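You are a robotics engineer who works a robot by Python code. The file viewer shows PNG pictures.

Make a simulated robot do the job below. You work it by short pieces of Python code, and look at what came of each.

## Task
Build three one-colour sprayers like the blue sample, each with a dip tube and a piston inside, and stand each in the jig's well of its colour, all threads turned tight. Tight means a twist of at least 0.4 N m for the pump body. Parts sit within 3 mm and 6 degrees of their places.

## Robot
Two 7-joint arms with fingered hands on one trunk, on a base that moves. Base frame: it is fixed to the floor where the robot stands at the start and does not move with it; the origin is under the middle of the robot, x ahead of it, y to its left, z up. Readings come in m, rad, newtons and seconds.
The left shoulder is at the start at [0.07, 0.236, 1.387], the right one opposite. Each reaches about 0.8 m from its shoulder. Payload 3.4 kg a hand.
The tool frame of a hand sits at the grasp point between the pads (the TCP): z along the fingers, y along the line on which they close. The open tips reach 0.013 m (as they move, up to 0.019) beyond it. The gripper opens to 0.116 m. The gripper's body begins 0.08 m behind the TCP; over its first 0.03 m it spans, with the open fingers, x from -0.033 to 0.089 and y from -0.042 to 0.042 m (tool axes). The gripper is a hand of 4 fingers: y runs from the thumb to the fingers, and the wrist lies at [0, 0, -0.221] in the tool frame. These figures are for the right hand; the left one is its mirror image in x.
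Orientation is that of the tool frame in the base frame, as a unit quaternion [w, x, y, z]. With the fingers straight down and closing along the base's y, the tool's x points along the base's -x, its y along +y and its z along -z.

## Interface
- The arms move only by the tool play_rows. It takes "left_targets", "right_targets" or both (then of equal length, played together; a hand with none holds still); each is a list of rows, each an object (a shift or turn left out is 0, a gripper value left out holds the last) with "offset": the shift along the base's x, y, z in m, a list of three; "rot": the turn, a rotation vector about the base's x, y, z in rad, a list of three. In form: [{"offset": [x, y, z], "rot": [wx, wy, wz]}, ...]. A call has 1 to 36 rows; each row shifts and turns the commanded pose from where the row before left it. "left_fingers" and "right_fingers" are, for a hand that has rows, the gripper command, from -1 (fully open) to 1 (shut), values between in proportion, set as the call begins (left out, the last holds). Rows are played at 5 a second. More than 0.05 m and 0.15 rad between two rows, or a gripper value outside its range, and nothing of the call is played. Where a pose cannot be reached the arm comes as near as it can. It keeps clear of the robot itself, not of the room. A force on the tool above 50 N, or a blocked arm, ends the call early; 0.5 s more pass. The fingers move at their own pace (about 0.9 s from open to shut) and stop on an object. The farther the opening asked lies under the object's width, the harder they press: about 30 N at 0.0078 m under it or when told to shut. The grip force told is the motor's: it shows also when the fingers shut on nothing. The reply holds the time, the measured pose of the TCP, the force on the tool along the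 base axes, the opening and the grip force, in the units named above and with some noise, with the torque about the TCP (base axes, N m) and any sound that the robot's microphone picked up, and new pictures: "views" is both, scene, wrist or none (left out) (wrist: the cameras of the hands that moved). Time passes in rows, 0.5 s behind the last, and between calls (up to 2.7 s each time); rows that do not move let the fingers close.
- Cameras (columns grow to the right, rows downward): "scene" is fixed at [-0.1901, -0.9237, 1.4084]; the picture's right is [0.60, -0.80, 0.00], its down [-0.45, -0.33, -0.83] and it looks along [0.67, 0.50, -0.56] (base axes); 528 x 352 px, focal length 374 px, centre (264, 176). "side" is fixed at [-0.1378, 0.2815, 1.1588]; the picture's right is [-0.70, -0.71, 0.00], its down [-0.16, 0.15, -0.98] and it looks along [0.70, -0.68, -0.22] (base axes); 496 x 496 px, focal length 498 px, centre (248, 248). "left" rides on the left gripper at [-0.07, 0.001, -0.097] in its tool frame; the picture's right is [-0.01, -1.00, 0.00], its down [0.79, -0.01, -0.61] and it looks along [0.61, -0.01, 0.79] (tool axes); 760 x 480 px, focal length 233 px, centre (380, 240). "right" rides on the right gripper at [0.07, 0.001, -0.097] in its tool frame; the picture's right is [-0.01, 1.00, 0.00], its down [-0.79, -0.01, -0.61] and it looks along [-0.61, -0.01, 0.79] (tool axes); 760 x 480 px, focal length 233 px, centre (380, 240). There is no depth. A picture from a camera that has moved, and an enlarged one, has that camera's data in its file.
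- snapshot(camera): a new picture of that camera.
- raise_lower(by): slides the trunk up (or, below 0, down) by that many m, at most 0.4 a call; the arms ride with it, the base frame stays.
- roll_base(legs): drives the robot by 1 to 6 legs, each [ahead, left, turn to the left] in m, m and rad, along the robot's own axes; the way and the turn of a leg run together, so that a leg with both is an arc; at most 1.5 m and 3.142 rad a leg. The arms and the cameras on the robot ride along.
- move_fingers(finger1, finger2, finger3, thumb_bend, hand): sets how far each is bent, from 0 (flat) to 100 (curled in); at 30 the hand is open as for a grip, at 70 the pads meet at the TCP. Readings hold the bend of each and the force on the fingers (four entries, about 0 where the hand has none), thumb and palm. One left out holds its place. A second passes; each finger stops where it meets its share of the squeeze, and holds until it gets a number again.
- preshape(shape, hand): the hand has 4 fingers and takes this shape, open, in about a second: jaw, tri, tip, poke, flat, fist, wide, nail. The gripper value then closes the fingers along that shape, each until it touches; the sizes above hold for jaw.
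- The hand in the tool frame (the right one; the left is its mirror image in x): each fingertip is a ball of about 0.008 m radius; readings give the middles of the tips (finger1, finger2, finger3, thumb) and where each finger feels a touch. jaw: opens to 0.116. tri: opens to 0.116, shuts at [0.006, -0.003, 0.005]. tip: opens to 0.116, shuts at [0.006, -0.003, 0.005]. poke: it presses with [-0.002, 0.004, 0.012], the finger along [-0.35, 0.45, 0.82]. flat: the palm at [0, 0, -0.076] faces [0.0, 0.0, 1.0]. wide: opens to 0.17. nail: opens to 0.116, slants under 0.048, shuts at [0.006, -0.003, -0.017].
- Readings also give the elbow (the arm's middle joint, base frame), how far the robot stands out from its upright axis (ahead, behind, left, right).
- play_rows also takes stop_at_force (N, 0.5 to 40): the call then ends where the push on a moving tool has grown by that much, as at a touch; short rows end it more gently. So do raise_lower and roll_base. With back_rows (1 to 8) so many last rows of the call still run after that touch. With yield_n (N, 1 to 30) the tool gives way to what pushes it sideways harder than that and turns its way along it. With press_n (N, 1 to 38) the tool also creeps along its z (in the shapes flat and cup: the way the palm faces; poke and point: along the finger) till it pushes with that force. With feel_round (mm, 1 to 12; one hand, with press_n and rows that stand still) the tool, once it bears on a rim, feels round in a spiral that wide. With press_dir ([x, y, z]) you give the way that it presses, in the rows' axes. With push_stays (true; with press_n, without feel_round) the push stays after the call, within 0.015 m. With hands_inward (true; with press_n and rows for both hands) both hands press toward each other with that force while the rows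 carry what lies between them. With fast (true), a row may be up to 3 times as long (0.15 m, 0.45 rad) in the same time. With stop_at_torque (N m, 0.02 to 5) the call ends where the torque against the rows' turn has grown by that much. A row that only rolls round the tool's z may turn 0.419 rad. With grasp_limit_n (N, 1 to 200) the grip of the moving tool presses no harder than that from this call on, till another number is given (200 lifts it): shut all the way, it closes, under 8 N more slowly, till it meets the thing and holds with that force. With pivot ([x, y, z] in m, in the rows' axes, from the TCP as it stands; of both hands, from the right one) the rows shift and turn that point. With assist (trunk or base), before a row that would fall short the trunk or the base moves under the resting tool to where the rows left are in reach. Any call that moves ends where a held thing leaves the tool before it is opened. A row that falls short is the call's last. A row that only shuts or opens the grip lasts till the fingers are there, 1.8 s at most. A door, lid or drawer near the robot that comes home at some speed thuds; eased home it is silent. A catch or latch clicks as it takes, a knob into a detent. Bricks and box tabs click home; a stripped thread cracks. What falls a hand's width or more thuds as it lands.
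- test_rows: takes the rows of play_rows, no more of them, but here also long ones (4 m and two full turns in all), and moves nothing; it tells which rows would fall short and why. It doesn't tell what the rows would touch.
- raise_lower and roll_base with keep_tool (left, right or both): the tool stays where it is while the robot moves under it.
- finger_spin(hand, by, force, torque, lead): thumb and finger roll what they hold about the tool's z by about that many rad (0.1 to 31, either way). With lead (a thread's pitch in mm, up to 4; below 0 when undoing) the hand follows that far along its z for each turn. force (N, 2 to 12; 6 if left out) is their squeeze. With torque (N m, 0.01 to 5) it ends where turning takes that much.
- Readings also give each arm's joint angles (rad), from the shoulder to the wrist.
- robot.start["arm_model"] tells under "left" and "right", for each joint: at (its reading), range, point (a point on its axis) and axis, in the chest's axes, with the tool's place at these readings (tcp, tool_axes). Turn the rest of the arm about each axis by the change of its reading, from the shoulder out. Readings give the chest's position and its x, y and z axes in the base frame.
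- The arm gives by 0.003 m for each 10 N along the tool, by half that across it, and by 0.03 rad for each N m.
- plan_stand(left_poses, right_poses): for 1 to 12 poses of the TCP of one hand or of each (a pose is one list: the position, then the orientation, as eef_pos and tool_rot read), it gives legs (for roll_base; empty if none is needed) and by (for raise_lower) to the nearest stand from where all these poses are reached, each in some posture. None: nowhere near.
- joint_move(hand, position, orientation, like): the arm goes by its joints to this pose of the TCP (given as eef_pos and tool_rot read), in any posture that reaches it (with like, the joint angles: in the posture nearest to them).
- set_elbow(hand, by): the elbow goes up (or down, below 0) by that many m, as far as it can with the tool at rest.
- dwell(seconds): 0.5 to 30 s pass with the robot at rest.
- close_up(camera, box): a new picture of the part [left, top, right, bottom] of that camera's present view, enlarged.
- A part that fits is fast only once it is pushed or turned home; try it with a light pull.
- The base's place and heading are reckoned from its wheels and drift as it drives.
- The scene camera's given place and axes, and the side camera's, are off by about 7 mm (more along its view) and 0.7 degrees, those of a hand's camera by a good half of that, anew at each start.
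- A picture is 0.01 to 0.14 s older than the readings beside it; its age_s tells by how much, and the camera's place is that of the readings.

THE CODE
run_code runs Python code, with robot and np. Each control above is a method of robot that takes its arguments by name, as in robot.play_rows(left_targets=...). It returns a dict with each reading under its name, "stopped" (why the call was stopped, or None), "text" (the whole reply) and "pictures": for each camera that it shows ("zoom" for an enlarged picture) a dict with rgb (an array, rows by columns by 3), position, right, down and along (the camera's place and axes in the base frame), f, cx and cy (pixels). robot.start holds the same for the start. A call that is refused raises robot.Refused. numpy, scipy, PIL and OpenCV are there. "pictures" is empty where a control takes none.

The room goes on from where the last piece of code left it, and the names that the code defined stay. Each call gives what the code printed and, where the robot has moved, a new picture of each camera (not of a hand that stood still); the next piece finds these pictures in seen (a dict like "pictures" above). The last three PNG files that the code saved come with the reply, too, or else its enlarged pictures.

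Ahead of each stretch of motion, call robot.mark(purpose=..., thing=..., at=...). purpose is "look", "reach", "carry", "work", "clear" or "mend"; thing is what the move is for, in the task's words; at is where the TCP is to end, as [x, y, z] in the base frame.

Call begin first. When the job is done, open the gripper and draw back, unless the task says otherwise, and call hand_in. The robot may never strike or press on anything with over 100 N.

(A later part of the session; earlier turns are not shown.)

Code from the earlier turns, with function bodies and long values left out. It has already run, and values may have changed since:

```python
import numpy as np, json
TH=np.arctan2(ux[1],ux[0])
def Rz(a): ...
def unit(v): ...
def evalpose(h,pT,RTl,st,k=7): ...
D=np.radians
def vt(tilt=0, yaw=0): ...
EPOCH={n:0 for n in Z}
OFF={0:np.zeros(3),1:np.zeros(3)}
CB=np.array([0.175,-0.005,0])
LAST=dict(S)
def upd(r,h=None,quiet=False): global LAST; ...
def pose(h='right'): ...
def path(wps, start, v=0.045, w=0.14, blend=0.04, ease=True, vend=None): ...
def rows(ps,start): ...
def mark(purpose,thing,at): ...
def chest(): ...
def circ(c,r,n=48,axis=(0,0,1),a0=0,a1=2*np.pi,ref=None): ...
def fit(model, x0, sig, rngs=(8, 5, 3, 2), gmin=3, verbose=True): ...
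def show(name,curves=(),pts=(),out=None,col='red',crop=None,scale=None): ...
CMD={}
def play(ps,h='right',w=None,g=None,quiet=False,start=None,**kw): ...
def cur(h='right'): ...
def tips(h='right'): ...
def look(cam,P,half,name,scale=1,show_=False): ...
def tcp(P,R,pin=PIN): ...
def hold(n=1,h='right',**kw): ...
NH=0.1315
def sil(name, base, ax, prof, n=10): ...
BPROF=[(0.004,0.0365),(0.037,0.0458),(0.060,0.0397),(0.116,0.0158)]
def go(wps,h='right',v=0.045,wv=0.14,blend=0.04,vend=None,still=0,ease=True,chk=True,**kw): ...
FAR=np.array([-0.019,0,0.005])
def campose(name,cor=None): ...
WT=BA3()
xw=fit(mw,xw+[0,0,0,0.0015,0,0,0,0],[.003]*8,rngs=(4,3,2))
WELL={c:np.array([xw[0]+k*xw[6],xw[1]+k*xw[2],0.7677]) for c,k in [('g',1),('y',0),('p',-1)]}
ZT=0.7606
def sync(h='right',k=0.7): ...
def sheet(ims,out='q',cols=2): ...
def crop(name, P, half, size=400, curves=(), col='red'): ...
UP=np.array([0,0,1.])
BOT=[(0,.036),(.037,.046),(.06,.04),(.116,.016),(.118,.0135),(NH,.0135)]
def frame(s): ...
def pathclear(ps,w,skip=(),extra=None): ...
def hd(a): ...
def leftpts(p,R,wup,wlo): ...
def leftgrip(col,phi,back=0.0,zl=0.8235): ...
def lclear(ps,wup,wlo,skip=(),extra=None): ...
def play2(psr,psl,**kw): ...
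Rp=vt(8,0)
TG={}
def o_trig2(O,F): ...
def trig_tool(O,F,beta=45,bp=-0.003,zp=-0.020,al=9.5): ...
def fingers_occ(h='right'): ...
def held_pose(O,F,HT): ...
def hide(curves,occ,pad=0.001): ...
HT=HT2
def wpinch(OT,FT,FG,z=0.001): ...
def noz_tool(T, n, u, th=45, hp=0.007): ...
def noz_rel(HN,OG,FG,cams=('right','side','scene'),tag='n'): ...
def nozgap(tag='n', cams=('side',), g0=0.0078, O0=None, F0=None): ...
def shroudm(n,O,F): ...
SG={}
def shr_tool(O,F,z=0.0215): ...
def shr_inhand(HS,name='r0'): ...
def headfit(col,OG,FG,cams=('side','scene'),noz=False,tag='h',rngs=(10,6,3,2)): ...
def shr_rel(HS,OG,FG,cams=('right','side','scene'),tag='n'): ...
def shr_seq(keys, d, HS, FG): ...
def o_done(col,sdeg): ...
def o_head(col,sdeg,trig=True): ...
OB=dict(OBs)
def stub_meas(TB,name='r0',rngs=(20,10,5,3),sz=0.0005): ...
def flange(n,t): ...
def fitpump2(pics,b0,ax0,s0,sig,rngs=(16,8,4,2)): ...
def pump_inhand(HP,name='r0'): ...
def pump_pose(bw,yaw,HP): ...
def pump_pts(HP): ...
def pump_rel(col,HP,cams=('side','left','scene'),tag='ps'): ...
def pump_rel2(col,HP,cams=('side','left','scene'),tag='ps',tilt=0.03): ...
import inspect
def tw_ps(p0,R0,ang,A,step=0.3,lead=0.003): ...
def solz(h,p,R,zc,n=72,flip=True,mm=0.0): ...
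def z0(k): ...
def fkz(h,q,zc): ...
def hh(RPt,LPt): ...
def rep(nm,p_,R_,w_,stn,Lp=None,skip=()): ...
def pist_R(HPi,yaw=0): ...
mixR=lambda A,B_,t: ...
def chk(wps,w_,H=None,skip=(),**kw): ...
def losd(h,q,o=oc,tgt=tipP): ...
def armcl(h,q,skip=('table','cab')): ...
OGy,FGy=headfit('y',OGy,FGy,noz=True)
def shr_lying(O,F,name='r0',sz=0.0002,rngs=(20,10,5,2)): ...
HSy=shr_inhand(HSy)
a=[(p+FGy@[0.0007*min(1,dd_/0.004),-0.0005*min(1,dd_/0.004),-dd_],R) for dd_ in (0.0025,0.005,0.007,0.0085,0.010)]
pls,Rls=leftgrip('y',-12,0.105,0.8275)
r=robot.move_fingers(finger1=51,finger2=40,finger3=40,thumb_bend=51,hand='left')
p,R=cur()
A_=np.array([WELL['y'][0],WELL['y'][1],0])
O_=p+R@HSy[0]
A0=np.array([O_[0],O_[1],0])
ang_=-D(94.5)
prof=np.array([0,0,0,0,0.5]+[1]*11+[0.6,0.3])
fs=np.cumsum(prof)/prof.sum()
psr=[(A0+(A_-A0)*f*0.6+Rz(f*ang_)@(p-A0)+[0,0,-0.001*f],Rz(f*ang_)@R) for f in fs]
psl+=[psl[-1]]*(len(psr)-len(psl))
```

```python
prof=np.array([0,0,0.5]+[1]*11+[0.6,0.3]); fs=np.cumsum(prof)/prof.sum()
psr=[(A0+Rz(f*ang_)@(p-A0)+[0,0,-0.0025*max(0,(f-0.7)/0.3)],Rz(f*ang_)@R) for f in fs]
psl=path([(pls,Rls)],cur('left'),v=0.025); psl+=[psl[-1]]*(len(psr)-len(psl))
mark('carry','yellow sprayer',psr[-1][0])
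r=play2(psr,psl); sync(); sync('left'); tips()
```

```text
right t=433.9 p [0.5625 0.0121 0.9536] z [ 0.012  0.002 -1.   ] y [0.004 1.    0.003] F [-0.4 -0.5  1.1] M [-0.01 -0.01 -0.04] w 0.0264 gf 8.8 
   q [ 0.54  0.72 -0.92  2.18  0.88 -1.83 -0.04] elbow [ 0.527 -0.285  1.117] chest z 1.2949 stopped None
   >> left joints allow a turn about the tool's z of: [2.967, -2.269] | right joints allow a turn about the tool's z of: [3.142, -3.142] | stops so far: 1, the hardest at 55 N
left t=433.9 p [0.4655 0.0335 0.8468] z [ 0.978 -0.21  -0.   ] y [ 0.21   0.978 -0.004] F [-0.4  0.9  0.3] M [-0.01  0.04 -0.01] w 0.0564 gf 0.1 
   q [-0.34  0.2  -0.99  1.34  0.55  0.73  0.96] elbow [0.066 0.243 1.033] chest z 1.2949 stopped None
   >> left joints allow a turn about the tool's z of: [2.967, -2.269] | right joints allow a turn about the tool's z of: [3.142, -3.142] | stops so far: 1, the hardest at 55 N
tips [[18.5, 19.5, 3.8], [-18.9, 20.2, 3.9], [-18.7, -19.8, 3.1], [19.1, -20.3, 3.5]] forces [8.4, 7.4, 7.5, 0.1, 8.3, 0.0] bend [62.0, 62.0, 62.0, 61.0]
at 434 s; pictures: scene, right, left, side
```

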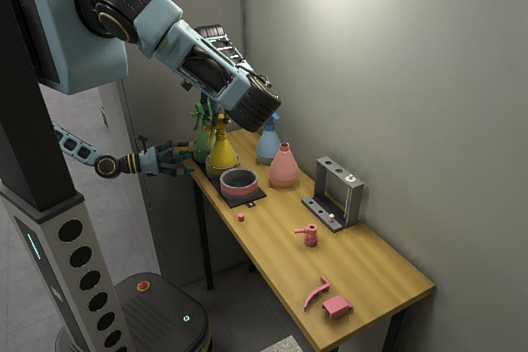

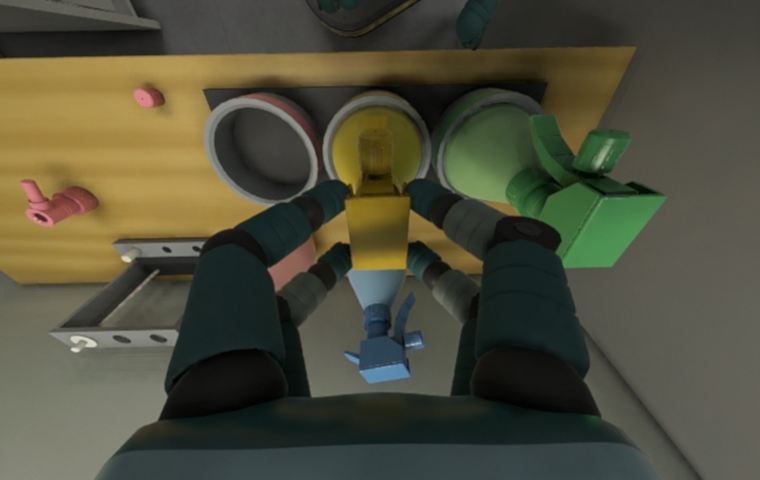

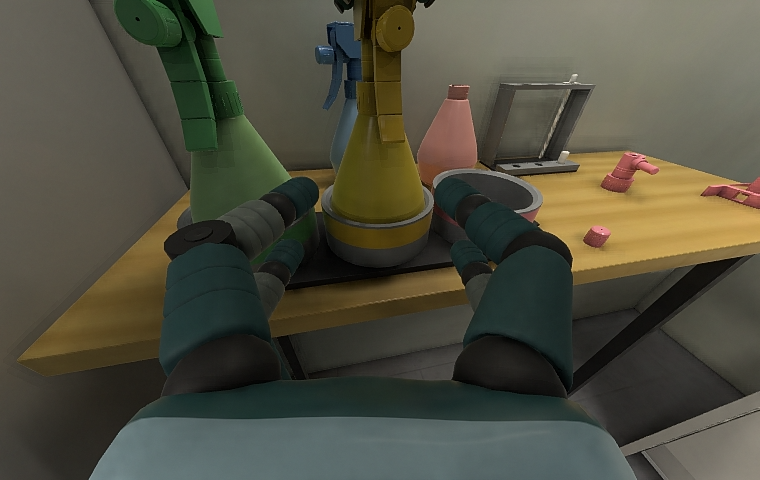

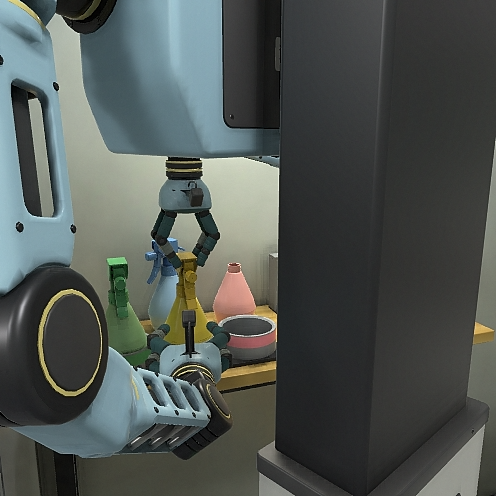

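```python
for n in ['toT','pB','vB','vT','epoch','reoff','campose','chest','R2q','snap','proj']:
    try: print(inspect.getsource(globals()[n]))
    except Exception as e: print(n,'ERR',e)
print(EPOCH,OFF,CB,TH)
print(campose('nside'),campose('nscene')[0])
```

```text
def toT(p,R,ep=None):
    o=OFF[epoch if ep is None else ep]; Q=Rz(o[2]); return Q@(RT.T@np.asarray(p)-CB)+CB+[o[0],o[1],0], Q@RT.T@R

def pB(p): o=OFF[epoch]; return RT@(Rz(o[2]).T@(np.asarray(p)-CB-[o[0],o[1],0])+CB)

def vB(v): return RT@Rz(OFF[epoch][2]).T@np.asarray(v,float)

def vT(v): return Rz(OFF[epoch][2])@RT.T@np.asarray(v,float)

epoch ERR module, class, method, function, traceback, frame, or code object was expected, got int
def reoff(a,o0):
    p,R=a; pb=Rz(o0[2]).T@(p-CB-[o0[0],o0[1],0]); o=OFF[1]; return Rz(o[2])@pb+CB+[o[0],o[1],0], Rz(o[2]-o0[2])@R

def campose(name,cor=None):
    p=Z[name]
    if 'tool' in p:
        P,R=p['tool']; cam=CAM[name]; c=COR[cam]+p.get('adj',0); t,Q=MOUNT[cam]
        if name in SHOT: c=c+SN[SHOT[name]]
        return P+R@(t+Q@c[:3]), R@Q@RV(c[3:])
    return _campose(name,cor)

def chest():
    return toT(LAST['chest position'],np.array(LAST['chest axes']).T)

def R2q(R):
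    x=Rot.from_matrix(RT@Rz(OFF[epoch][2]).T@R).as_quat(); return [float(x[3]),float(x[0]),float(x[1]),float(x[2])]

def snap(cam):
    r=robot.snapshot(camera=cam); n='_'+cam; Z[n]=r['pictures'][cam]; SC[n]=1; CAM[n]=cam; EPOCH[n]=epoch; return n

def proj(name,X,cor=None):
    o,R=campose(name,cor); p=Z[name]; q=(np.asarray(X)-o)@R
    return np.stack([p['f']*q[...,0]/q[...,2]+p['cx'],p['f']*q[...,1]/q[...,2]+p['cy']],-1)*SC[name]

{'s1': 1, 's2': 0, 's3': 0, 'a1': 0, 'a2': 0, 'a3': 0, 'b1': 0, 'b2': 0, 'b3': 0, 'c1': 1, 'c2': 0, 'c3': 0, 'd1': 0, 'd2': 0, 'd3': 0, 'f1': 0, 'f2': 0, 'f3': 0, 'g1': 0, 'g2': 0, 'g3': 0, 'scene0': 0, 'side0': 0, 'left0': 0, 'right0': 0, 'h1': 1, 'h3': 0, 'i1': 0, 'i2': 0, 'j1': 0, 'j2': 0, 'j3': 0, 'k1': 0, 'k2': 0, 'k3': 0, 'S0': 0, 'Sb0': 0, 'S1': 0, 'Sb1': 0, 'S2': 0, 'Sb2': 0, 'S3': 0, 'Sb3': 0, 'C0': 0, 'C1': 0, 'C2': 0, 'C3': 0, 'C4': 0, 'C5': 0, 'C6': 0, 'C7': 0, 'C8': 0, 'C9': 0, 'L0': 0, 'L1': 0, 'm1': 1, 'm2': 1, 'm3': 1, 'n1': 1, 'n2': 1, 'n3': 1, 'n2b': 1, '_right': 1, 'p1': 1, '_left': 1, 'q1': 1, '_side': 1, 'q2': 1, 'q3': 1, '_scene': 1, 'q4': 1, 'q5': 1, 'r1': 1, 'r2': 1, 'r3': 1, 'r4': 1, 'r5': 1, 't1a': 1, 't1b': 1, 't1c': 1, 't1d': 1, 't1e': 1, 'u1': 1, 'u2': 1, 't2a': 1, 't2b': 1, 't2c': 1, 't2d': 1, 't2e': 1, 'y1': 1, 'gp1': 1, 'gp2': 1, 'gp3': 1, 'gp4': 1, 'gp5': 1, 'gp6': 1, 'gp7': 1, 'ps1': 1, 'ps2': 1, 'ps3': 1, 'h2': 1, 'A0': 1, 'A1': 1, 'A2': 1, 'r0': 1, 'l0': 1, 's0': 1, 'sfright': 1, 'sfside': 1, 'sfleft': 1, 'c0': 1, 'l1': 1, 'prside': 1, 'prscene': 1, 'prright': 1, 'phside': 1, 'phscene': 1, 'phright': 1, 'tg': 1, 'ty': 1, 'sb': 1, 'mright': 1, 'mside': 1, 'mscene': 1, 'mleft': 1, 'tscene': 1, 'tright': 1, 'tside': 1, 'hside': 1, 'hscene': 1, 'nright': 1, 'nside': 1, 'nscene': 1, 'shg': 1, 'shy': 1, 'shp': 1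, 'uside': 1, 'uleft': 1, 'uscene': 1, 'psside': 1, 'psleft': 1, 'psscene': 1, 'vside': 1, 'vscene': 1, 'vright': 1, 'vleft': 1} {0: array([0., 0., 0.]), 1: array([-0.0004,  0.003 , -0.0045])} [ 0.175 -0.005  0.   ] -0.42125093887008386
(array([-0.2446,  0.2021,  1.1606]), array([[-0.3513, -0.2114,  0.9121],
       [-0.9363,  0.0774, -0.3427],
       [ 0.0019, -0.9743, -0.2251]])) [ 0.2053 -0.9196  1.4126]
at 434 s; pictures: none, as the robot has not moved
```

```python
OB['ybot']=o_done('y',180)
def pink_poses(sdeg):
    OGp=WELL['p']+[0,0,0.161]; F=frame(hd(D(sdeg))); s=F[:,0]
    P={}
    P['bot']=(np.array([0.7082,-0.1249,0.889]),vt(0,0))
    P['botw']=(WELL['p']+[0,0,0.19],vt(0,0))
    P['tube']=(tcp([0.7595,-0.3524,0.901],vt(0,0),FAR),vt(0,0))
    P['tubeup']=(tcp([0.7595,-0.3524,1.05],vt(0,0),FAR),vt(0,0))
    P['tubew']=(tcp([*WELL['p'][:2],1.045],vt(0,0),FAR),vt(0,0))
    P['pump']=(np.array([0.6304,-0.3808,0.778]),vt(0,75))
    P['pumpw']=(np.array([*WELL['p'][:2],0.93]),vt(0,150))
    P['pist']=(tcp([0.7121,-0.3526,0.7885],Rp,FAR),Rp)
    P['pistw']=(tcp([*WELL['p'][:2],0.975],Rp,FAR),Rp)
    P['trig']=trig_tool(*TG['p'],45,-0.0025)
    P['trigw']=held_pose(OGp+s*0.04,F,HT)
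    P['wp']=wpinch(OGp+s*0.014+[0,0,0.04],F,F)
    P['noz']=noz_tool(np.array(WT['pnoz']),-UP,hd(D(-90)),30)
    P['nozw']=noz_tool(OGp+s*0.067,-s,UP,30)
    P['shr']=shr_tool(*SG['p'])
    P['shrw']=shr_tool(OGp+[0,0,0.04],F)
    return P
PP=pink_poses(-80); os_=campose('nside')[0]; tg_=WELL['p']+[0,-0.02,0.16]
for X0,Y0,h0,zc in ((0.1833,-0.117,24.2,1.297),(0.1833,-0.15,24.2,1.297),(0.1833,-0.19,24.2,1.297),(0.17,-0.15,24.2,1.297),(0.17,-0.19,24.2,1.30),(0.16,-0.15,24.2,1.28)):
    s4=(X0,Y0,D(h0),zc); o={k:float(round(evalpose('right',*v,s4,k=6)[0],2)) for k,v in PP.items()}
    l=[evalpose('left',*leftgrip('p',-8,b_,0.826),s4) for b_ in (0,0.1)]
    print(s4,'\n  ',o,'\n   left',[(round(x[0],2),np.round(x[2],3)) for x in l])
    u=unit(tg_-os_); print('   LOS to left elbow',[round(float(np.linalg.norm(np.cross(e_-os_,u))),3) for e_ in (np.array([0.152,0.204,1.024])+[X0-0.1833,Y0+0.002,zc-1.297],np.array([0.066,0.243,1.033])+[X0-0.1833,Y0+0.002,zc-1.297])])
```

```text
(0.1833, -0.117, np.float64(0.4223696789826277), 1.297) 
   {'bot': 0.62, 'botw': 0.37, 'tube': 0.3, 'tubeup': 0.3, 'tubew': 0.23, 'pump': 0.8, 'pumpw': 0.42, 'pist': 0.86, 'pistw': 0.21, 'trig': 0.5, 'trigw': 0.19, 'wp': 0.25, 'noz': 0.54, 'nozw': 0.65, 'shr': 0.64, 'shrw': 0.31} 
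   left [(np.float64(0.42), array([0.219, 0.132, 1.031])), (np.float64(0.64), array([0.126, 0.156, 1.024]))]
   LOS to left elbow [0.05, 0.063]
(0.1833, -0.15, np.float64(0.4223696789826277), 1.297) 
   {'bot': 0.62, 'botw': 0.46, 'tube': 0.3, 'tubeup': 0.3, 'tubew': 0.32, 'pump': 0.78, 'pumpw': 0.51, 'pist': 0.84, 'pistw': 0.31, 'trig': 0.56, 'trigw': 0.25, 'wp': 0.32, 'noz': 0.54, 'nozw': 0.64, 'shr': 0.68, 'shrw': 0.4} 
   left [(np.float64(0.53), array([0.204, 0.124, 1.03 ])), (np.float64(0.7), array([0.109, 0.141, 1.029]))]
   LOS to left elbow [0.026, 0.042]
(0.1833, -0.19, np.float64(0.4223696789826277), 1.297) 
   {'bot': 0.62, 'botw': 0.59, 'tube': 0.3, 'tubeup': 0.3, 'tubew': 0.45, 'pump': 0.77, 'pumpw': 0.63, 'pist': 0.85, 'pistw': 0.44, 'trig': 0.59, 'trigw': 0.35, 'wp': 0.42, 'noz': 0.56, 'nozw': 0.63, 'shr': 0.73, 'shrw': 0.52} 
   left [(np.float64(0.59), array([0.183, 0.106, 1.029])), (np.float64(0.74), array([0.082, 0.111, 1.036]))]
   LOS to left elbow [0.033, 0.041]
(0.17, -0.15, np.float64(0.4223696789826277), 1.297) 
   {'bot': 0.62, 'botw': 0.5, 'tube': 0.29, 'tubeup': 0.29, 'tubew': 0.36, 'pump': 0.82, 'pumpw': 0.54, 'pist': 0.89, 'pistw': 0.34, 'trig': 0.51, 'trigw': 0.27, 'wp': 0.36, 'noz': 0.57, 'nozw': 0.68, 'shr': 0.86, 'shrw': 0.44} 
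   left [(np.float64(0.5), array([0.196, 0.117, 1.03 ])), (np.float64(0.68), array([0.097, 0.133, 1.028]))]
   LOS to left elbow [0.027, 0.044]
(0.17, -0.19, np.float64(0.4223696789826277), 1.3) 
   {'bot': 0.62, 'botw': 0.63, 'tube': 0.3, 'tubeup': 0.29, 'tubew': 0.49, 'pump': 0.82, 'pumpw': 0.67, 'pist': 0.88, 'pistw': 0.47, 'trig': 0.55, 'trigw': 0.37, 'wp': 0.47, 'noz': 0.6, 'nozw': 0.69, 'shr': 0.65, 'shrw': 0.56} 
   left [(np.float64(0.55), array([0.177, 0.098, 1.032])), (np.float64(0.72), array([0.073, 0.101, 1.036]))]
   LOS to left elbow [0.037, 0.044]
(0.16, -0.15, np.float64(0.4223696789826277), 1.28) 
   {'bot': 0.62, 'botw': 0.51, 'tube': 0.29, 'tubeup': 0.3, 'tubew': 0.39, 'pump': 0.8, 'pumpw': 0.55, 'pist': 0.88, 'pistw': 0.34, 'trig': 0.53, 'trigw': 0.22, 'wp': 0.37, 'noz': 0.53, 'nozw': 0.66, 'shr': 0.83, 'shrw': 0.45} 
   left [(np.float64(0.52), array([0.187, 0.124, 1.014])), (np.float64(0.74), array([0.117, 0.159, 1.013]))]
   LOS to left elbow [0.046, 0.061]
at 434 s; pictures: none, as the robot has not moved
```

```python
keys_=['botw','tubew','pumpw','pistw','trig','trigw','wp','noz','nozw','shr','shrw','tube']
for X0,Y0,h0,zc in ((0.1833,-0.08,24.2,1.297),(0.165,-0.08,24.2,1.297),(0.165,-0.095,24.2,1.297),(0.15,-0.09,24.2,1.297),(0.165,-0.09,24.2,1.315),(0.165,-0.09,16,1.297),(0.165,-0.09,30,1.297)):
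    s4=(X0,Y0,D(h0),zc); o={k:float(round(evalpose('right',*PP[k],s4,k=6)[0],2)) for k in keys_}
    l=[evalpose('left',*leftgrip('p',-6,b_,0.826),s4) for b_ in (0,0.1)]
    print(np.round(s4,3),'\n  ',o,'\n   left',[(round(x[0],2),np.round(x[1],2),np.round(x[2],3)) for x in l if x[1] is not None])
```

```text
[ 0.183 -0.08   0.422  1.297] 
   {'botw': 0.28, 'tubew': 0.13, 'pumpw': 0.33, 'pistw': 0.11, 'trig': 0.41, 'trigw': 0.13, 'wp': 0.18, 'noz': 0.55, 'nozw': 0.69, 'shr': 0.77, 'shrw': 0.22, 'tube': 0.3} 
   left [(np.float64(0.16), array([ 0.14, -0.14, -1.5 ,  0.84, -1.83, -1.01, -2.44]), array([0.212, 0.119, 1.033])), (np.float64(0.49), array([-0.01,  0.09, -1.57,  1.13,  1.28,  1.12,  0.59]), array([0.147, 0.158, 1.022]))]
[ 0.165 -0.08   0.422  1.297] 
   {'botw': 0.34, 'tubew': 0.19, 'pumpw': 0.39, 'pistw': 0.16, 'trig': 0.32, 'trigw': 0.15, 'wp': 0.25, 'noz': 0.59, 'nozw': 0.75, 'shr': 0.59, 'shrw': 0.28, 'tube': 0.29} 
   left [(np.float64(0.08), array([ 0.26, -0.19, -1.67,  0.76, -1.62, -1.07, -2.42]), array([0.223, 0.117, 1.042])), (np.float64(0.46), array([-0.02,  0.06, -1.5 ,  1.1 , -1.91, -1.07, -2.53]), array([0.133, 0.151, 1.022]))]
[ 0.165 -0.095  0.422  1.297] 
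   {'botw': 0.37, 'tubew': 0.23, 'pumpw': 0.42, 'pistw': 0.2, 'trig': 0.37, 'trigw': 0.17, 'wp': 0.27, 'noz': 0.58, 'nozw': 0.73, 'shr': 0.58, 'shrw': 0.31, 'tube': 0.3} 
   left [(np.float64(0.18), array([ 0.27, -0.13, -1.64,  0.84, -1.64, -1.05, -2.43]), array([0.218, 0.118, 1.038])), (np.float64(0.51), array([-0.02,  0.11, -1.47,  1.15,  1.21,  1.05,  0.62]), array([0.126, 0.148, 1.022]))]
[ 0.15  -0.09   0.422  1.297] 
   {'botw': 0.41, 'tubew': 0.26, 'pumpw': 0.46, 'pistw': 0.23, 'trig': 0.27, 'trigw': 0.18, 'wp': 0.31, 'noz': 0.62, 'nozw': 0.79, 'shr': 0.61, 'shrw': 0.35, 'tube': 0.3} 
   left [(np.float64(0.08), array([ 0.27, -0.19, -1.62,  0.74, -1.67, -1.03, -2.39]), array([0.212, 0.108, 1.044])), (np.float64(0.47), array([ 0.12,  0.07, -1.66,  1.11,  1.43,  1.14,  0.6 ]), array([0.147, 0.157, 1.024]))]
[ 0.165 -0.09   0.422  1.315] 
   {'botw': 0.39, 'tubew': 0.22, 'pumpw': 0.44, 'pistw': 0.21, 'trig': 0.25, 'trigw': 0.23, 'wp': 0.29, 'noz': 0.66, 'nozw': 0.8, 'shr': 0.62, 'shrw': 0.32, 'tube': 0.29} 
   left [(np.float64(0.01), array([ 0.25, -0.24, -1.66,  0.61, -1.7 , -1.08, -2.3 ]), array([0.224, 0.094, 1.063])), (np.float64(0.44), array([-0.02,  0.04, -1.48,  1.01, -1.96, -1.08, -2.44]), array([0.135, 0.136, 1.041]))]
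[ 0.165 -0.09   0.279  1.297] 
   {'botw': 0.5, 'tubew': 0.36, 'pumpw': 0.55, 'pistw': 0.32, 'trig': 0.25, 'trigw': 0.23, 'wp': 0.4, 'noz': 0.65, 'nozw': 0.82, 'shr': 0.76, 'shrw': 0.44, 'tube': 0.3} 
   left [(np.float64(0.32), array([ 0.26, -0.04, -1.61,  0.93, -1.56, -1.14, -2.49]), array([0.242, 0.136, 1.034])), (np.float64(0.54), array([-0.03,  0.14, -1.47,  1.18,  1.3 ,  1.16,  0.58]), array([0.158, 0.163, 1.022]))]
[ 0.165 -0.09   0.524  1.297] 
   {'botw': 0.27, 'tubew': 0.12, 'pumpw': 0.32, 'pistw': 0.1, 'trig': 0.38, 'trigw': 0.12, 'wp': 0.17, 'noz': 0.55, 'nozw': 0.55, 'shr': 0.57, 'shrw': 0.21, 'tube': 0.3} 
   left [(np.float64(0.02), array([ 0.16, -0.23, -1.47,  0.71, -1.96, -0.92, -2.34]), array([0.189, 0.093, 1.041])), (np.float64(0.46), array([-0.02,  0.06, -1.49,  1.11, -1.99, -0.98, -2.49]), array([0.109, 0.137, 1.022]))]
at 434 s; pictures: none, as the robot has not moved
```

```python
p,R=cur(); mark('clear','yellow sprayer',p+[0,0,0.045])
r=play([(p,R),(p,R),(p+[0,0,0.012],R),(p+[0.003,0,0.032],R),(p+[0.006,0,0.045],R)],w=0.042); sync()
OGy2,FGy2=headfit('y',WELL['y']+[0,0,0.161],frame(hd(D(180))),noz=True)
print(xw)
c_,Rc_=chest(); print(c_,np.degrees(np.arctan2(Rc_[1,0],Rc_[0,0])),LAST['robot x, y, heading'] if 'robot x, y, heading' in LAST else list(LAST.keys()))
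```

```text
right t=436.1 p [0.5687 0.0121 0.9988] z [ 0.012  0.002 -1.   ] y [0.004 1.    0.003] F [ 0.1  0.2 -0.4] M [ 0.   -0.01  0.  ] w 0.0425 gf 0.1 
   q [ 0.74  0.78 -0.99  2.22  1.07 -1.84  0.05] elbow [ 0.554 -0.285  1.153] chest z 1.2947 stopped None
   >> right joints allow a turn about the tool's z of: [2.967, -3.142] | stops so far: 1, the hardest at 55 N
   err mm [ 0.2 -0.   0.1] rot [-0.001  0.002  0.001]
fit [-0.2 -0.8  0.2] [-0.2 -0.   0.1] [] inliers 0.56
head rel well [ -0.2  -0.8 161.2] axis [-0.     0.003  1.   ] spout -179.9
[0.5707 0.0122 0.1147 0.8126 0.0538 0.0463 0.0002 0.0027]
[ 0.1832 -0.0017  1.2947] 24.054584191546528 [0.1631, -0.0771, -0.0]
at 436 s; pictures: scene, right, left, side, hq.png
```

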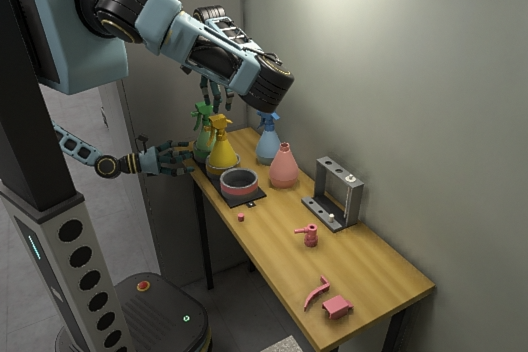

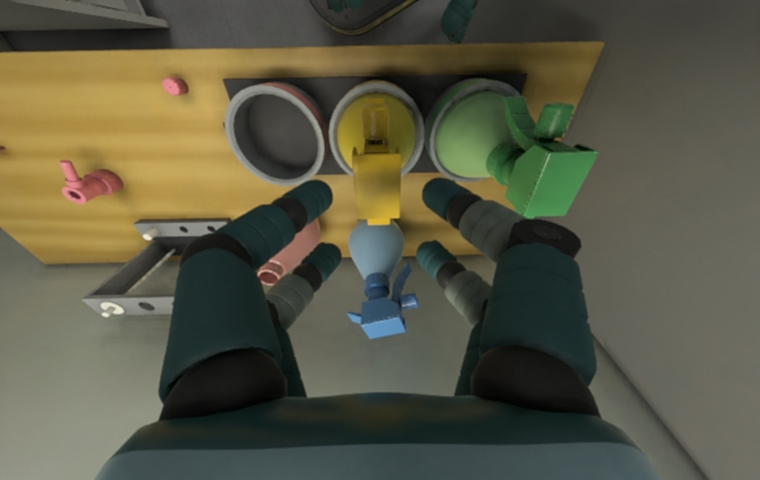

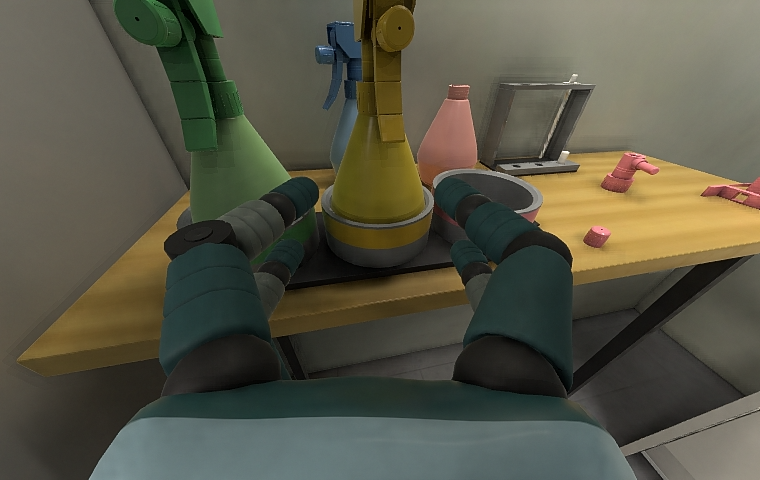

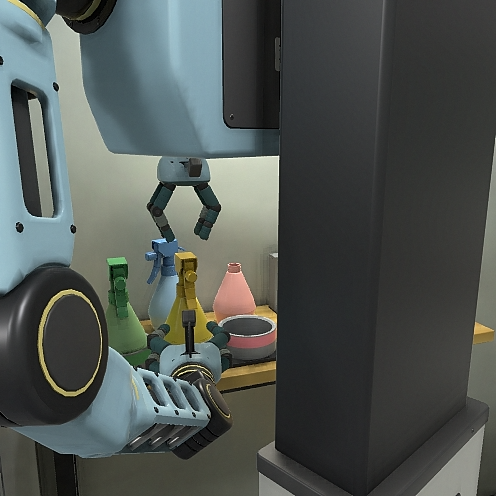

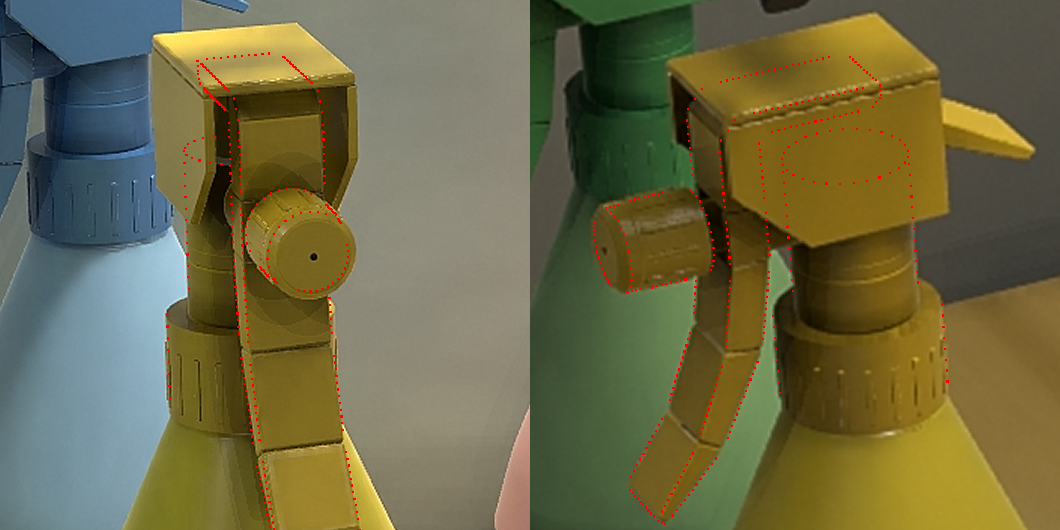

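```python
def rimfit(cam,keys=('p','y'),name='w',sig=(.004,.004,.002)):
    n=name+cam; c=np.mean([WELL[k] for k in keys],0)+[0,0,0.045]; look(cam,c,0.12,n); occ=np.concatenate([fingers_occ(h) for h in ('right','left')]); m=[]
    for k in keys:
        cc=np.array([WELL[k][0],WELL[k][1],0.8126]); o=campose(n)[0]
        if k=='p': m+=[(n,circ(cc,0.0538,50)),(n,circ(cc-[0,0,0.0027],0.0463,50))]
        else: m+=[(n,circ(cc,0.0538,30,UP,-1.3,1.3,o-cc))]
    m=hide(m,occ); x=fit(lambda x:[(k,C+x) for k,C in m],np.zeros(3),sig,rngs=(10,6,3,2)); return x,show(n,[C+x for _,C in m],out=False)
xr0,i1=rimfit('right'); xl0,i2=rimfit('left'); sheet([i1,i2],'q',2)
th_=-D(10); dd_=Rz(-D(23.9))[:2,:2]@np.array([-0.011,-0.086]); V_=np.array([[np.sin(th_),-(1-np.cos(th_))],[1-np.cos(th_),np.sin(th_)]])/th_; leg=[*np.linalg.solve(V_,dd_),th_]; print(leg)
b0_=np.array([0.1806,-0.003,0])
for f in (0.25,0.5,0.75,1):
    Q=Rz(th_*f); sh_=np.array([-0.011,-0.086,0])*f; pl_,Rl_=pose('left'); pr_,Rr_=pose()
    print(f,b0_+sh_+Q@(pl_-b0_),lclear([(b0_+sh_+Q@(pl_-b0_),Q@Rl_)],0.057,0.088),pathclear([(b0_+sh_+Q@(pr_-b0_),Q@Rr_)],0.042))
```

```text
fit [0.0005 0.0001 0.0004] inliers 0.90
fit [ 0.0008 -0.0003 -0.0015] inliers 0.94
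[np.float64(-0.03831244605972876), np.float64(-0.0778990841930566), np.float64(-0.17453292519943295)]
0.25 [ 0.4643 -0.0005  0.8469] {} {'ybot': 27}
0.5 [ 0.4623 -0.0345  0.8469] {'wells': 29} {}
0.75 [ 0.4598 -0.0686  0.8469] {} {}
1 [ 0.4567 -0.1026  0.8469] {} {}
at 436 s; pictures: q.png
```

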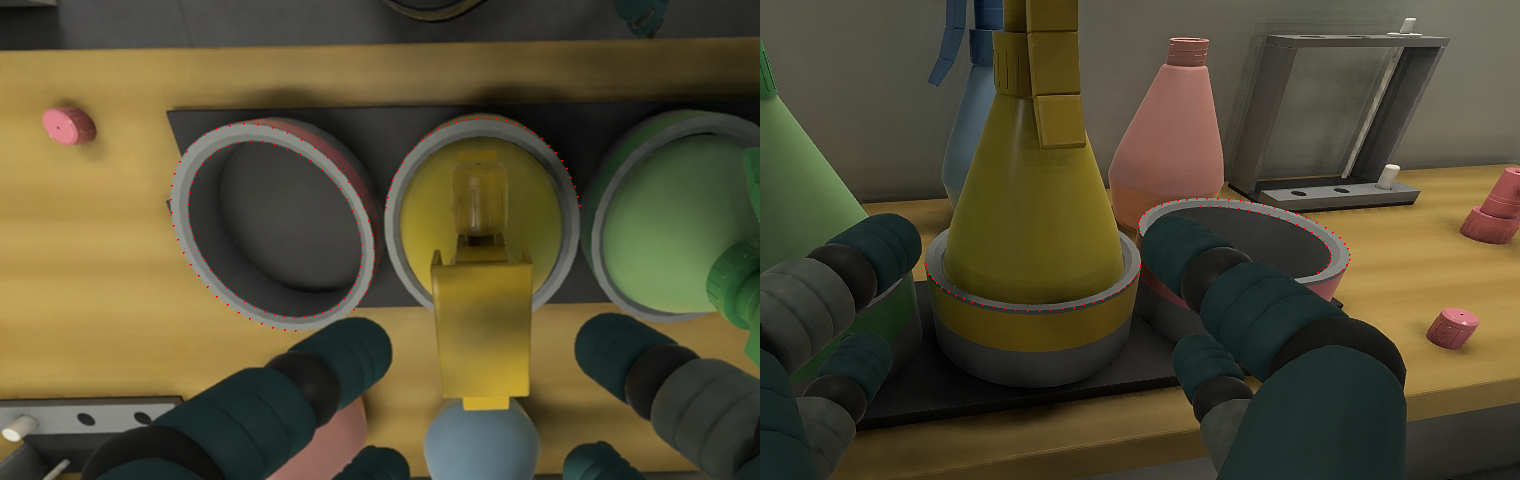

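```python
mark('reach','pink bottle',[0.7082,-0.1249,0.889])
r=robot.roll_base(legs=[[float(x) for x in leg]]); upd(r,'right'); upd(r,'left'); CMD['right']=None; CMD['left']=None
c_,Rc_=chest(); print(c_,np.degrees(np.arctan2(Rc_[1,0],Rc_[0,0])),LAST['robot x, y, heading'])
xr1,i1=rimfit('right'); xl1,i2=rimfit('left'); sheet([i1,i2],'q',2); print(xr1-xr0,xl1-xl0)
```

```text
right t=437.9 p [ 0.5548 -0.1436  0.9987] z [ 0.01   0.001 -1.   ] y [0.175 0.985 0.003] F [ 0.2  0.1 -0.5] M [ 0.02  0.04 -0.03] w 0.0425 gf 0.1 
   q [ 0.74  0.78 -0.99  2.22  1.07 -1.84  0.05] elbow [ 0.49  -0.435  1.151] chest z 1.296 stopped None
   >> stops so far: 1, the hardest at 55 N
left t=437.9 p [ 0.4577 -0.1036  0.846 ] z [ 0.927 -0.376  0.001] y [ 0.376  0.927 -0.003] F [ 0.4 -0.6  0.1] M [-0.01  0.01 -0.01] w 0.0567 gf 0.1 
   q [-0.34  0.2  -0.99  1.34  0.55  0.73  0.96] elbow [0.097 0.164 1.033] chest z 1.296 stopped None
   >> stops so far: 1, the hardest at 55 N
[ 0.1735 -0.0901  1.296 ] 14.130189484365237 [0.1168, -0.1606, -0.166]
fit [ 0.0005  0.0001 -0.0001] inliers 0.98
fit [ 0.0003  0.0003 -0.002 ] inliers 0.95
[ 0.     -0.     -0.0006] [-0.0005  0.0006 -0.0004]
at 438 s; pictures: scene, right, left, side, q.png
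```

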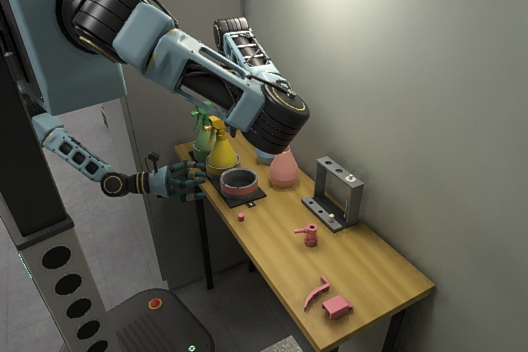

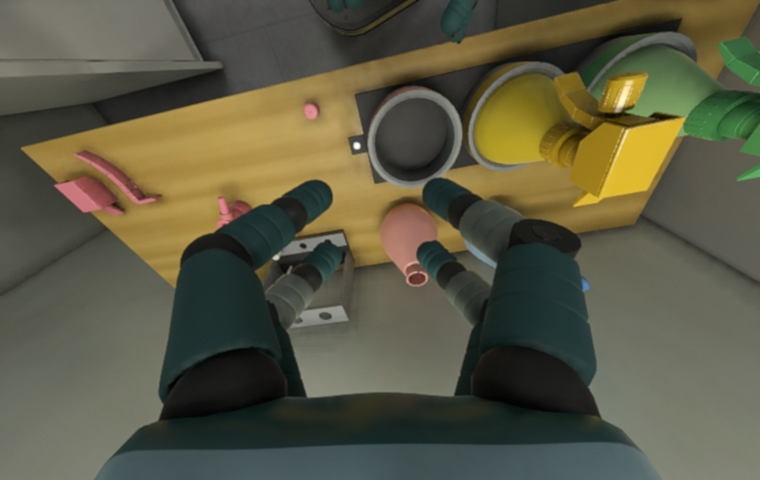

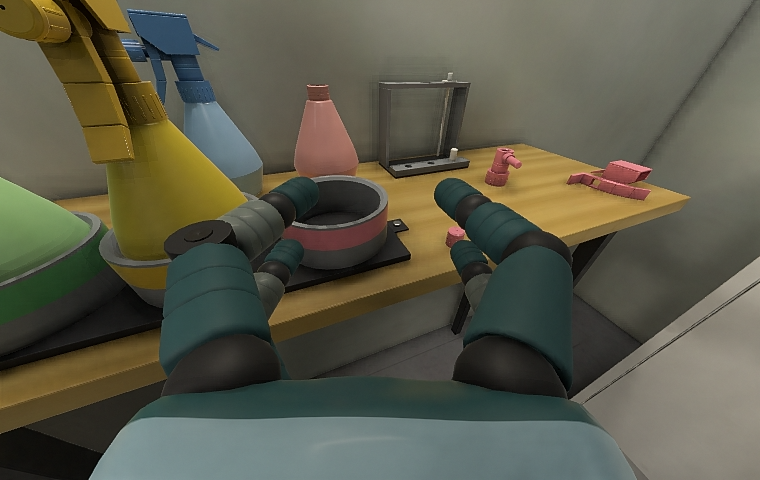

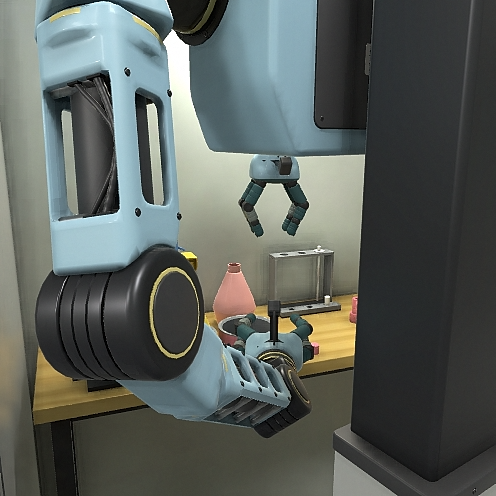

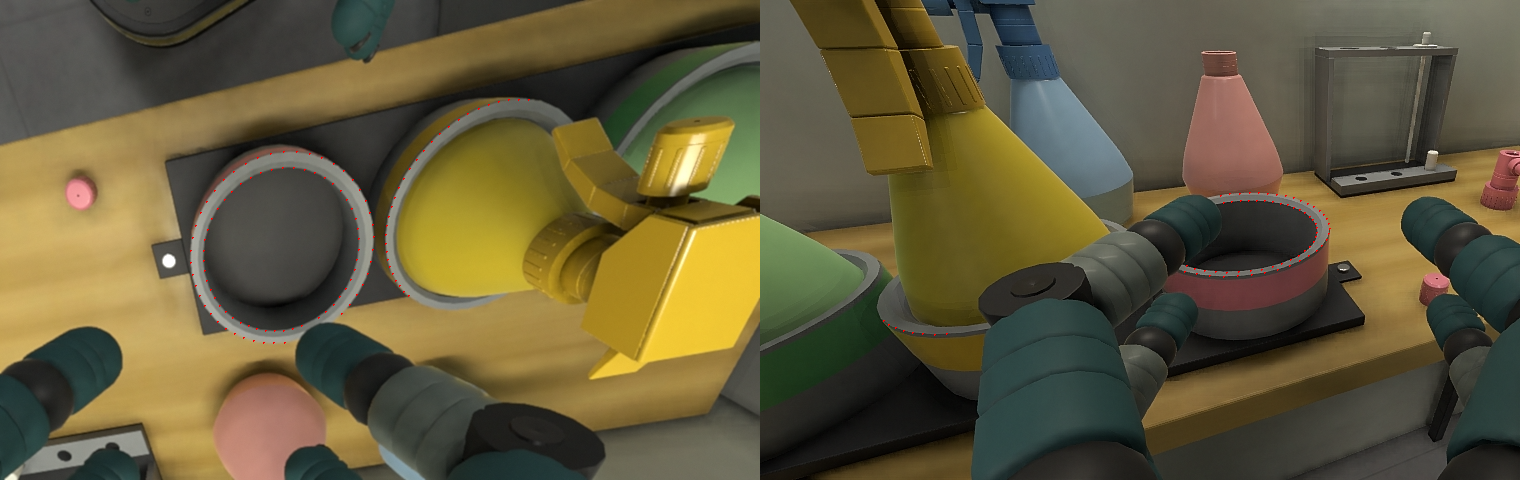

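```python
stn=(0.1735,-0.0901,D(14.13),1.296)
print(BPROF,BOT,NH)
PBt=np.array([0.7082,-0.1249,ZT+NH]); ims=[]
for cam in ('left','side','right'):
    look(cam,PBt-[0,0,0.01],0.025,'v'+cam); ims.append(crop('v'+cam,PBt-[0,0,0.01],0.025,520,[circ(PBt,0.0133,30)]+[C for _,C in sil('v'+cam,PBt-[0,0,NH],UP,[(0.119,0.0133),(0.132,0.0133)],8)]))
sheet(ims,'q',3)
```

```text
[(0.004, 0.0365), (0.037, 0.0458), (0.06, 0.0397), (0.116, 0.0158)] [(0, 0.036), (0.037, 0.046), (0.06, 0.04), (0.116, 0.016), (0.118, 0.0135), (0.1315, 0.0135)] 0.1315
at 438 s; pictures: q.png
```

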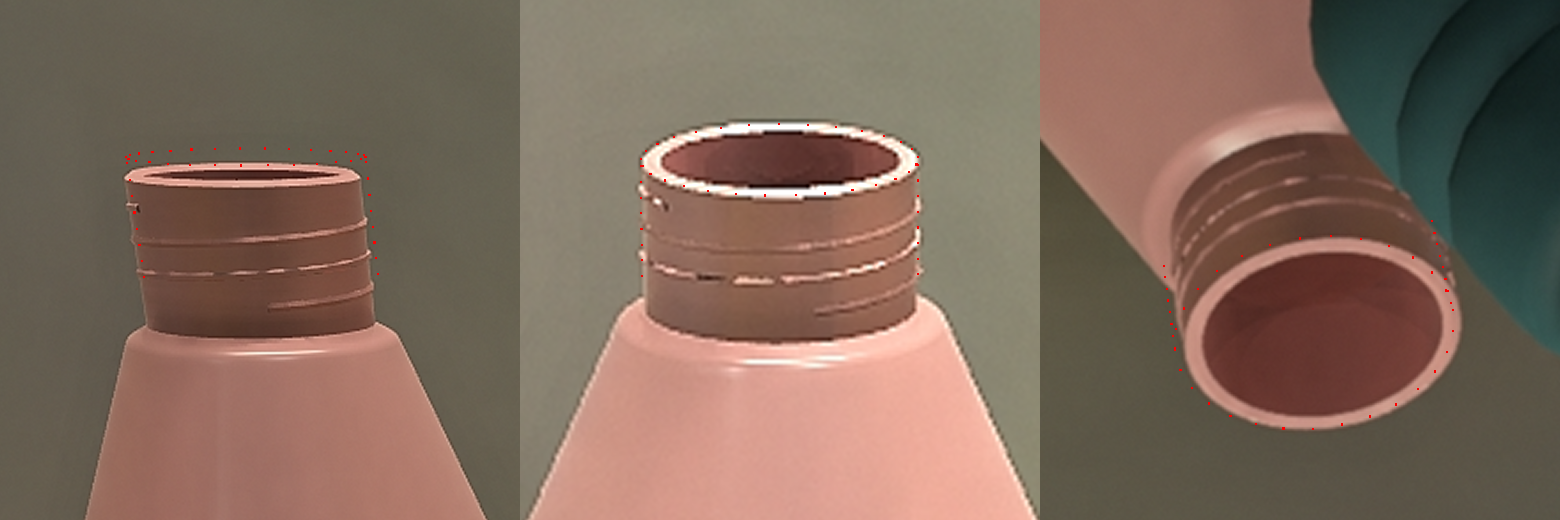

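```python
Rb_=vt(0,0); pb_=PBt+[0,0,-0.0035]; p,R=cur()
wps=[(pb_+[-0.02,0,0.06],Rb_),(pb_+[0,0,0.024],Rb_)]
ps=chk(wps,0.024,v=0.04,blend=0.03)
r=go(wps,v=0.04,blend=0.03,w=0.022); sync()
def mouth_meas(t,name='r0',rngs=(16,8,4,2),sz=0.0005):
    look('right',t-[0,0,0.01],0.045,name); m0=hide([(name,circ(t,0.0115,40)),(name,circ(t,0.0131,40))]+sil(name,t-[0,0,NH],UP,BPROF[1:],10),fingers_occ(),0.0)
    x=fit(lambda x:[(n,C+x) for n,C in m0],np.zeros(3),[.003,.003,sz],rngs=rngs); p,R=cur(); print('mouth',t+x,'in tool',np.round(1000*R.T@(t+x-p),1)); show(name,[C+x for _,C in m0],scale=1.2); return t+x
PB2=mouth_meas(PBt)
```

```text
8 hand {'pbot': 14} held None left 139
[0.35, 0.45, 0.59, 0.64, 0.66, 0.69, 0.65, 0.62]
every row is in reach
right t=440.0 p [ 0.7075 -0.1243  0.912 ] z [-0.002 -0.    -1.   ] y [ 0.002  1.    -0.   ] F [-0.   0.3 -0.8] M [-0.01  0.02  0.01] w 0.0222 gf 0.0 
   q [ 0.92  0.54 -1.13  1.43  1.02 -1.56 -0.56] elbow [ 0.525 -0.368  1.154] chest z 1.2954 stopped None
   >> right joints allow a turn about the tool's z of: [4.189, -2.443] | stops so far: 1, the hardest at 55 N
   err mm [-0.7  0.6 -0.6] rot [-0.     0.002 -0.002]
fit [ 0.0011  0.0017 -0.0002] inliers 0.68
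mouth [ 0.7093 -0.1232  0.8919] in tool [-1.7  1.2 20.3]
at 440 s; pictures: scene, right, side, r0.png
```

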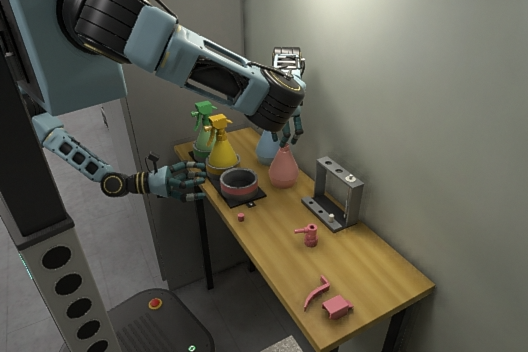

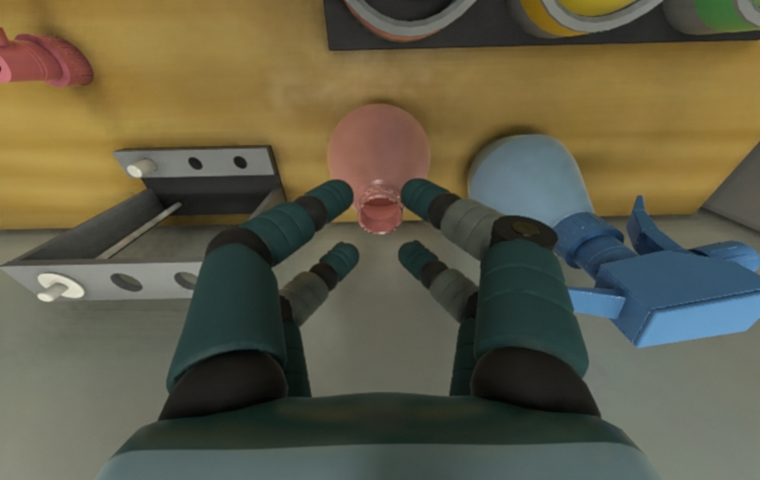

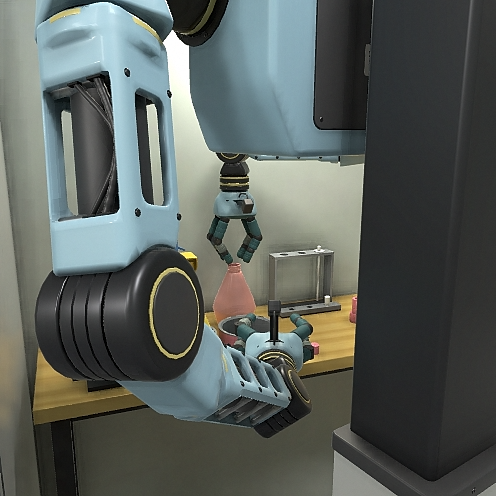

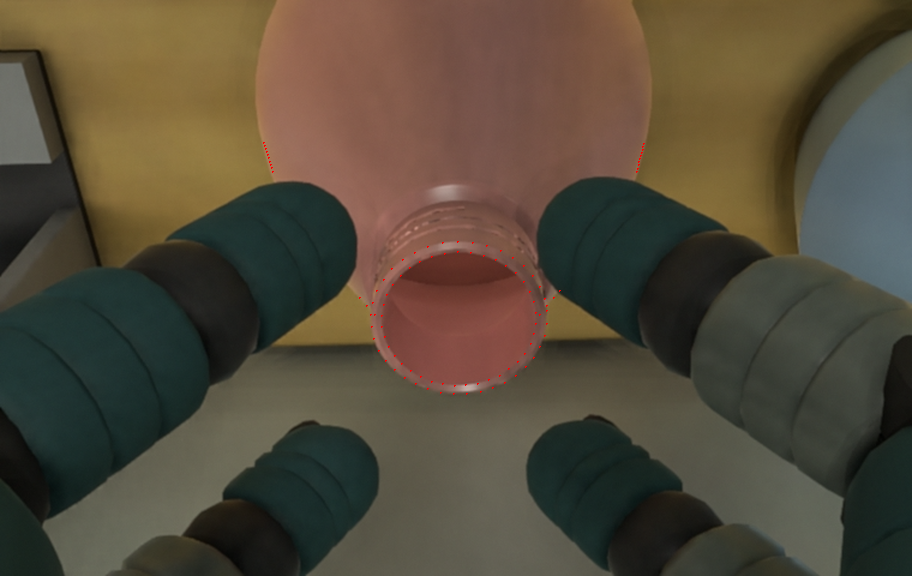

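```python
pb_=PB2+[0,0,-0.0035]
r=go([(pb_+[0,0,0.012],Rb_),(pb_,Rb_)],v=0.011,blend=0.005,vend=[0.3,0.7]); sync()
PB3=mouth_meas(PB2,sz=0.001,rngs=(12,6,3,2)); p,R=cur(); e_=PB3-p
if np.linalg.norm(e_[:2])<0.003:
    p1=np.array([PB3[0],PB3[1],PB3[2]-0.0035])
    r=play([(p1,R)]*2,w=0.012,grasp_limit_n=16,quiet=True); r=hold(2,g=1); sync(); tips()
    PB4=mouth_meas(PB3,'r1',sz=0.001,rngs=(12,6,3,2))
```

```text
right t=441.3 p [ 0.71   -0.1245  0.8882] z [ 0.  0. -1.] y [0.002 1.    0.   ] F [ 0.7  0.2 -0.2] M [ 0.02  0.01 -0.02] w 0.0224 gf 0.1 
   q [ 0.89  0.52 -1.14  1.36  0.99 -1.5  -0.58] elbow [ 0.52  -0.364  1.146] chest z 1.2954 stopped None
   >> right joints allow a turn about the tool's z of: [4.189, -2.443] | stops so far: 1, the hardest at 55 N
   err mm [ 0.6 -1.3 -0.2] rot [ 0.     0.    -0.002]
fit [-0.0006  0.0002  0.0015] inliers 0.66
mouth [ 0.7088 -0.123   0.8935] in tool [ 1.   1.1 -5.2]
right t=443.4 p [ 0.7081 -0.1246  0.8894] z [ 0.  0. -1.] y [0.002 1.    0.   ] F [ 0.7 -0.1 -0.5] M [0.03 0.   0.  ] w 0.0 gf 15.6 
   q [ 0.89  0.52 -1.14  1.37  0.99 -1.5  -0.58] elbow [ 0.521 -0.361  1.147] chest z 1.2953 stopped None
   >> right joints allow a turn about the tool's z of: [4.189, -2.443] | stops so far: 1, the hardest at 55 N
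   err mm [-0.6 -1.5 -0.6] rot [ 0.     0.    -0.002]
tips [[18.9, 6.8, 5.0], [-18.4, 4.2, 2.3], [-18.9, -3.9, 3.2], [18.6, -3.2, 4.3]] forces [0.0, 0.2, 0.1, 0.0, 0.0, 0.0] bend [71.0, 72.0, 72.0, 70.0]
fit [-0.002  -0.0011 -0.0002] inliers 0.67
mouth [ 0.7068 -0.1242  0.8932] in tool [ 1.5 -0.1 -3.6]
at 443 s; pictures: scene, right, side, r0.png, r1.png
```

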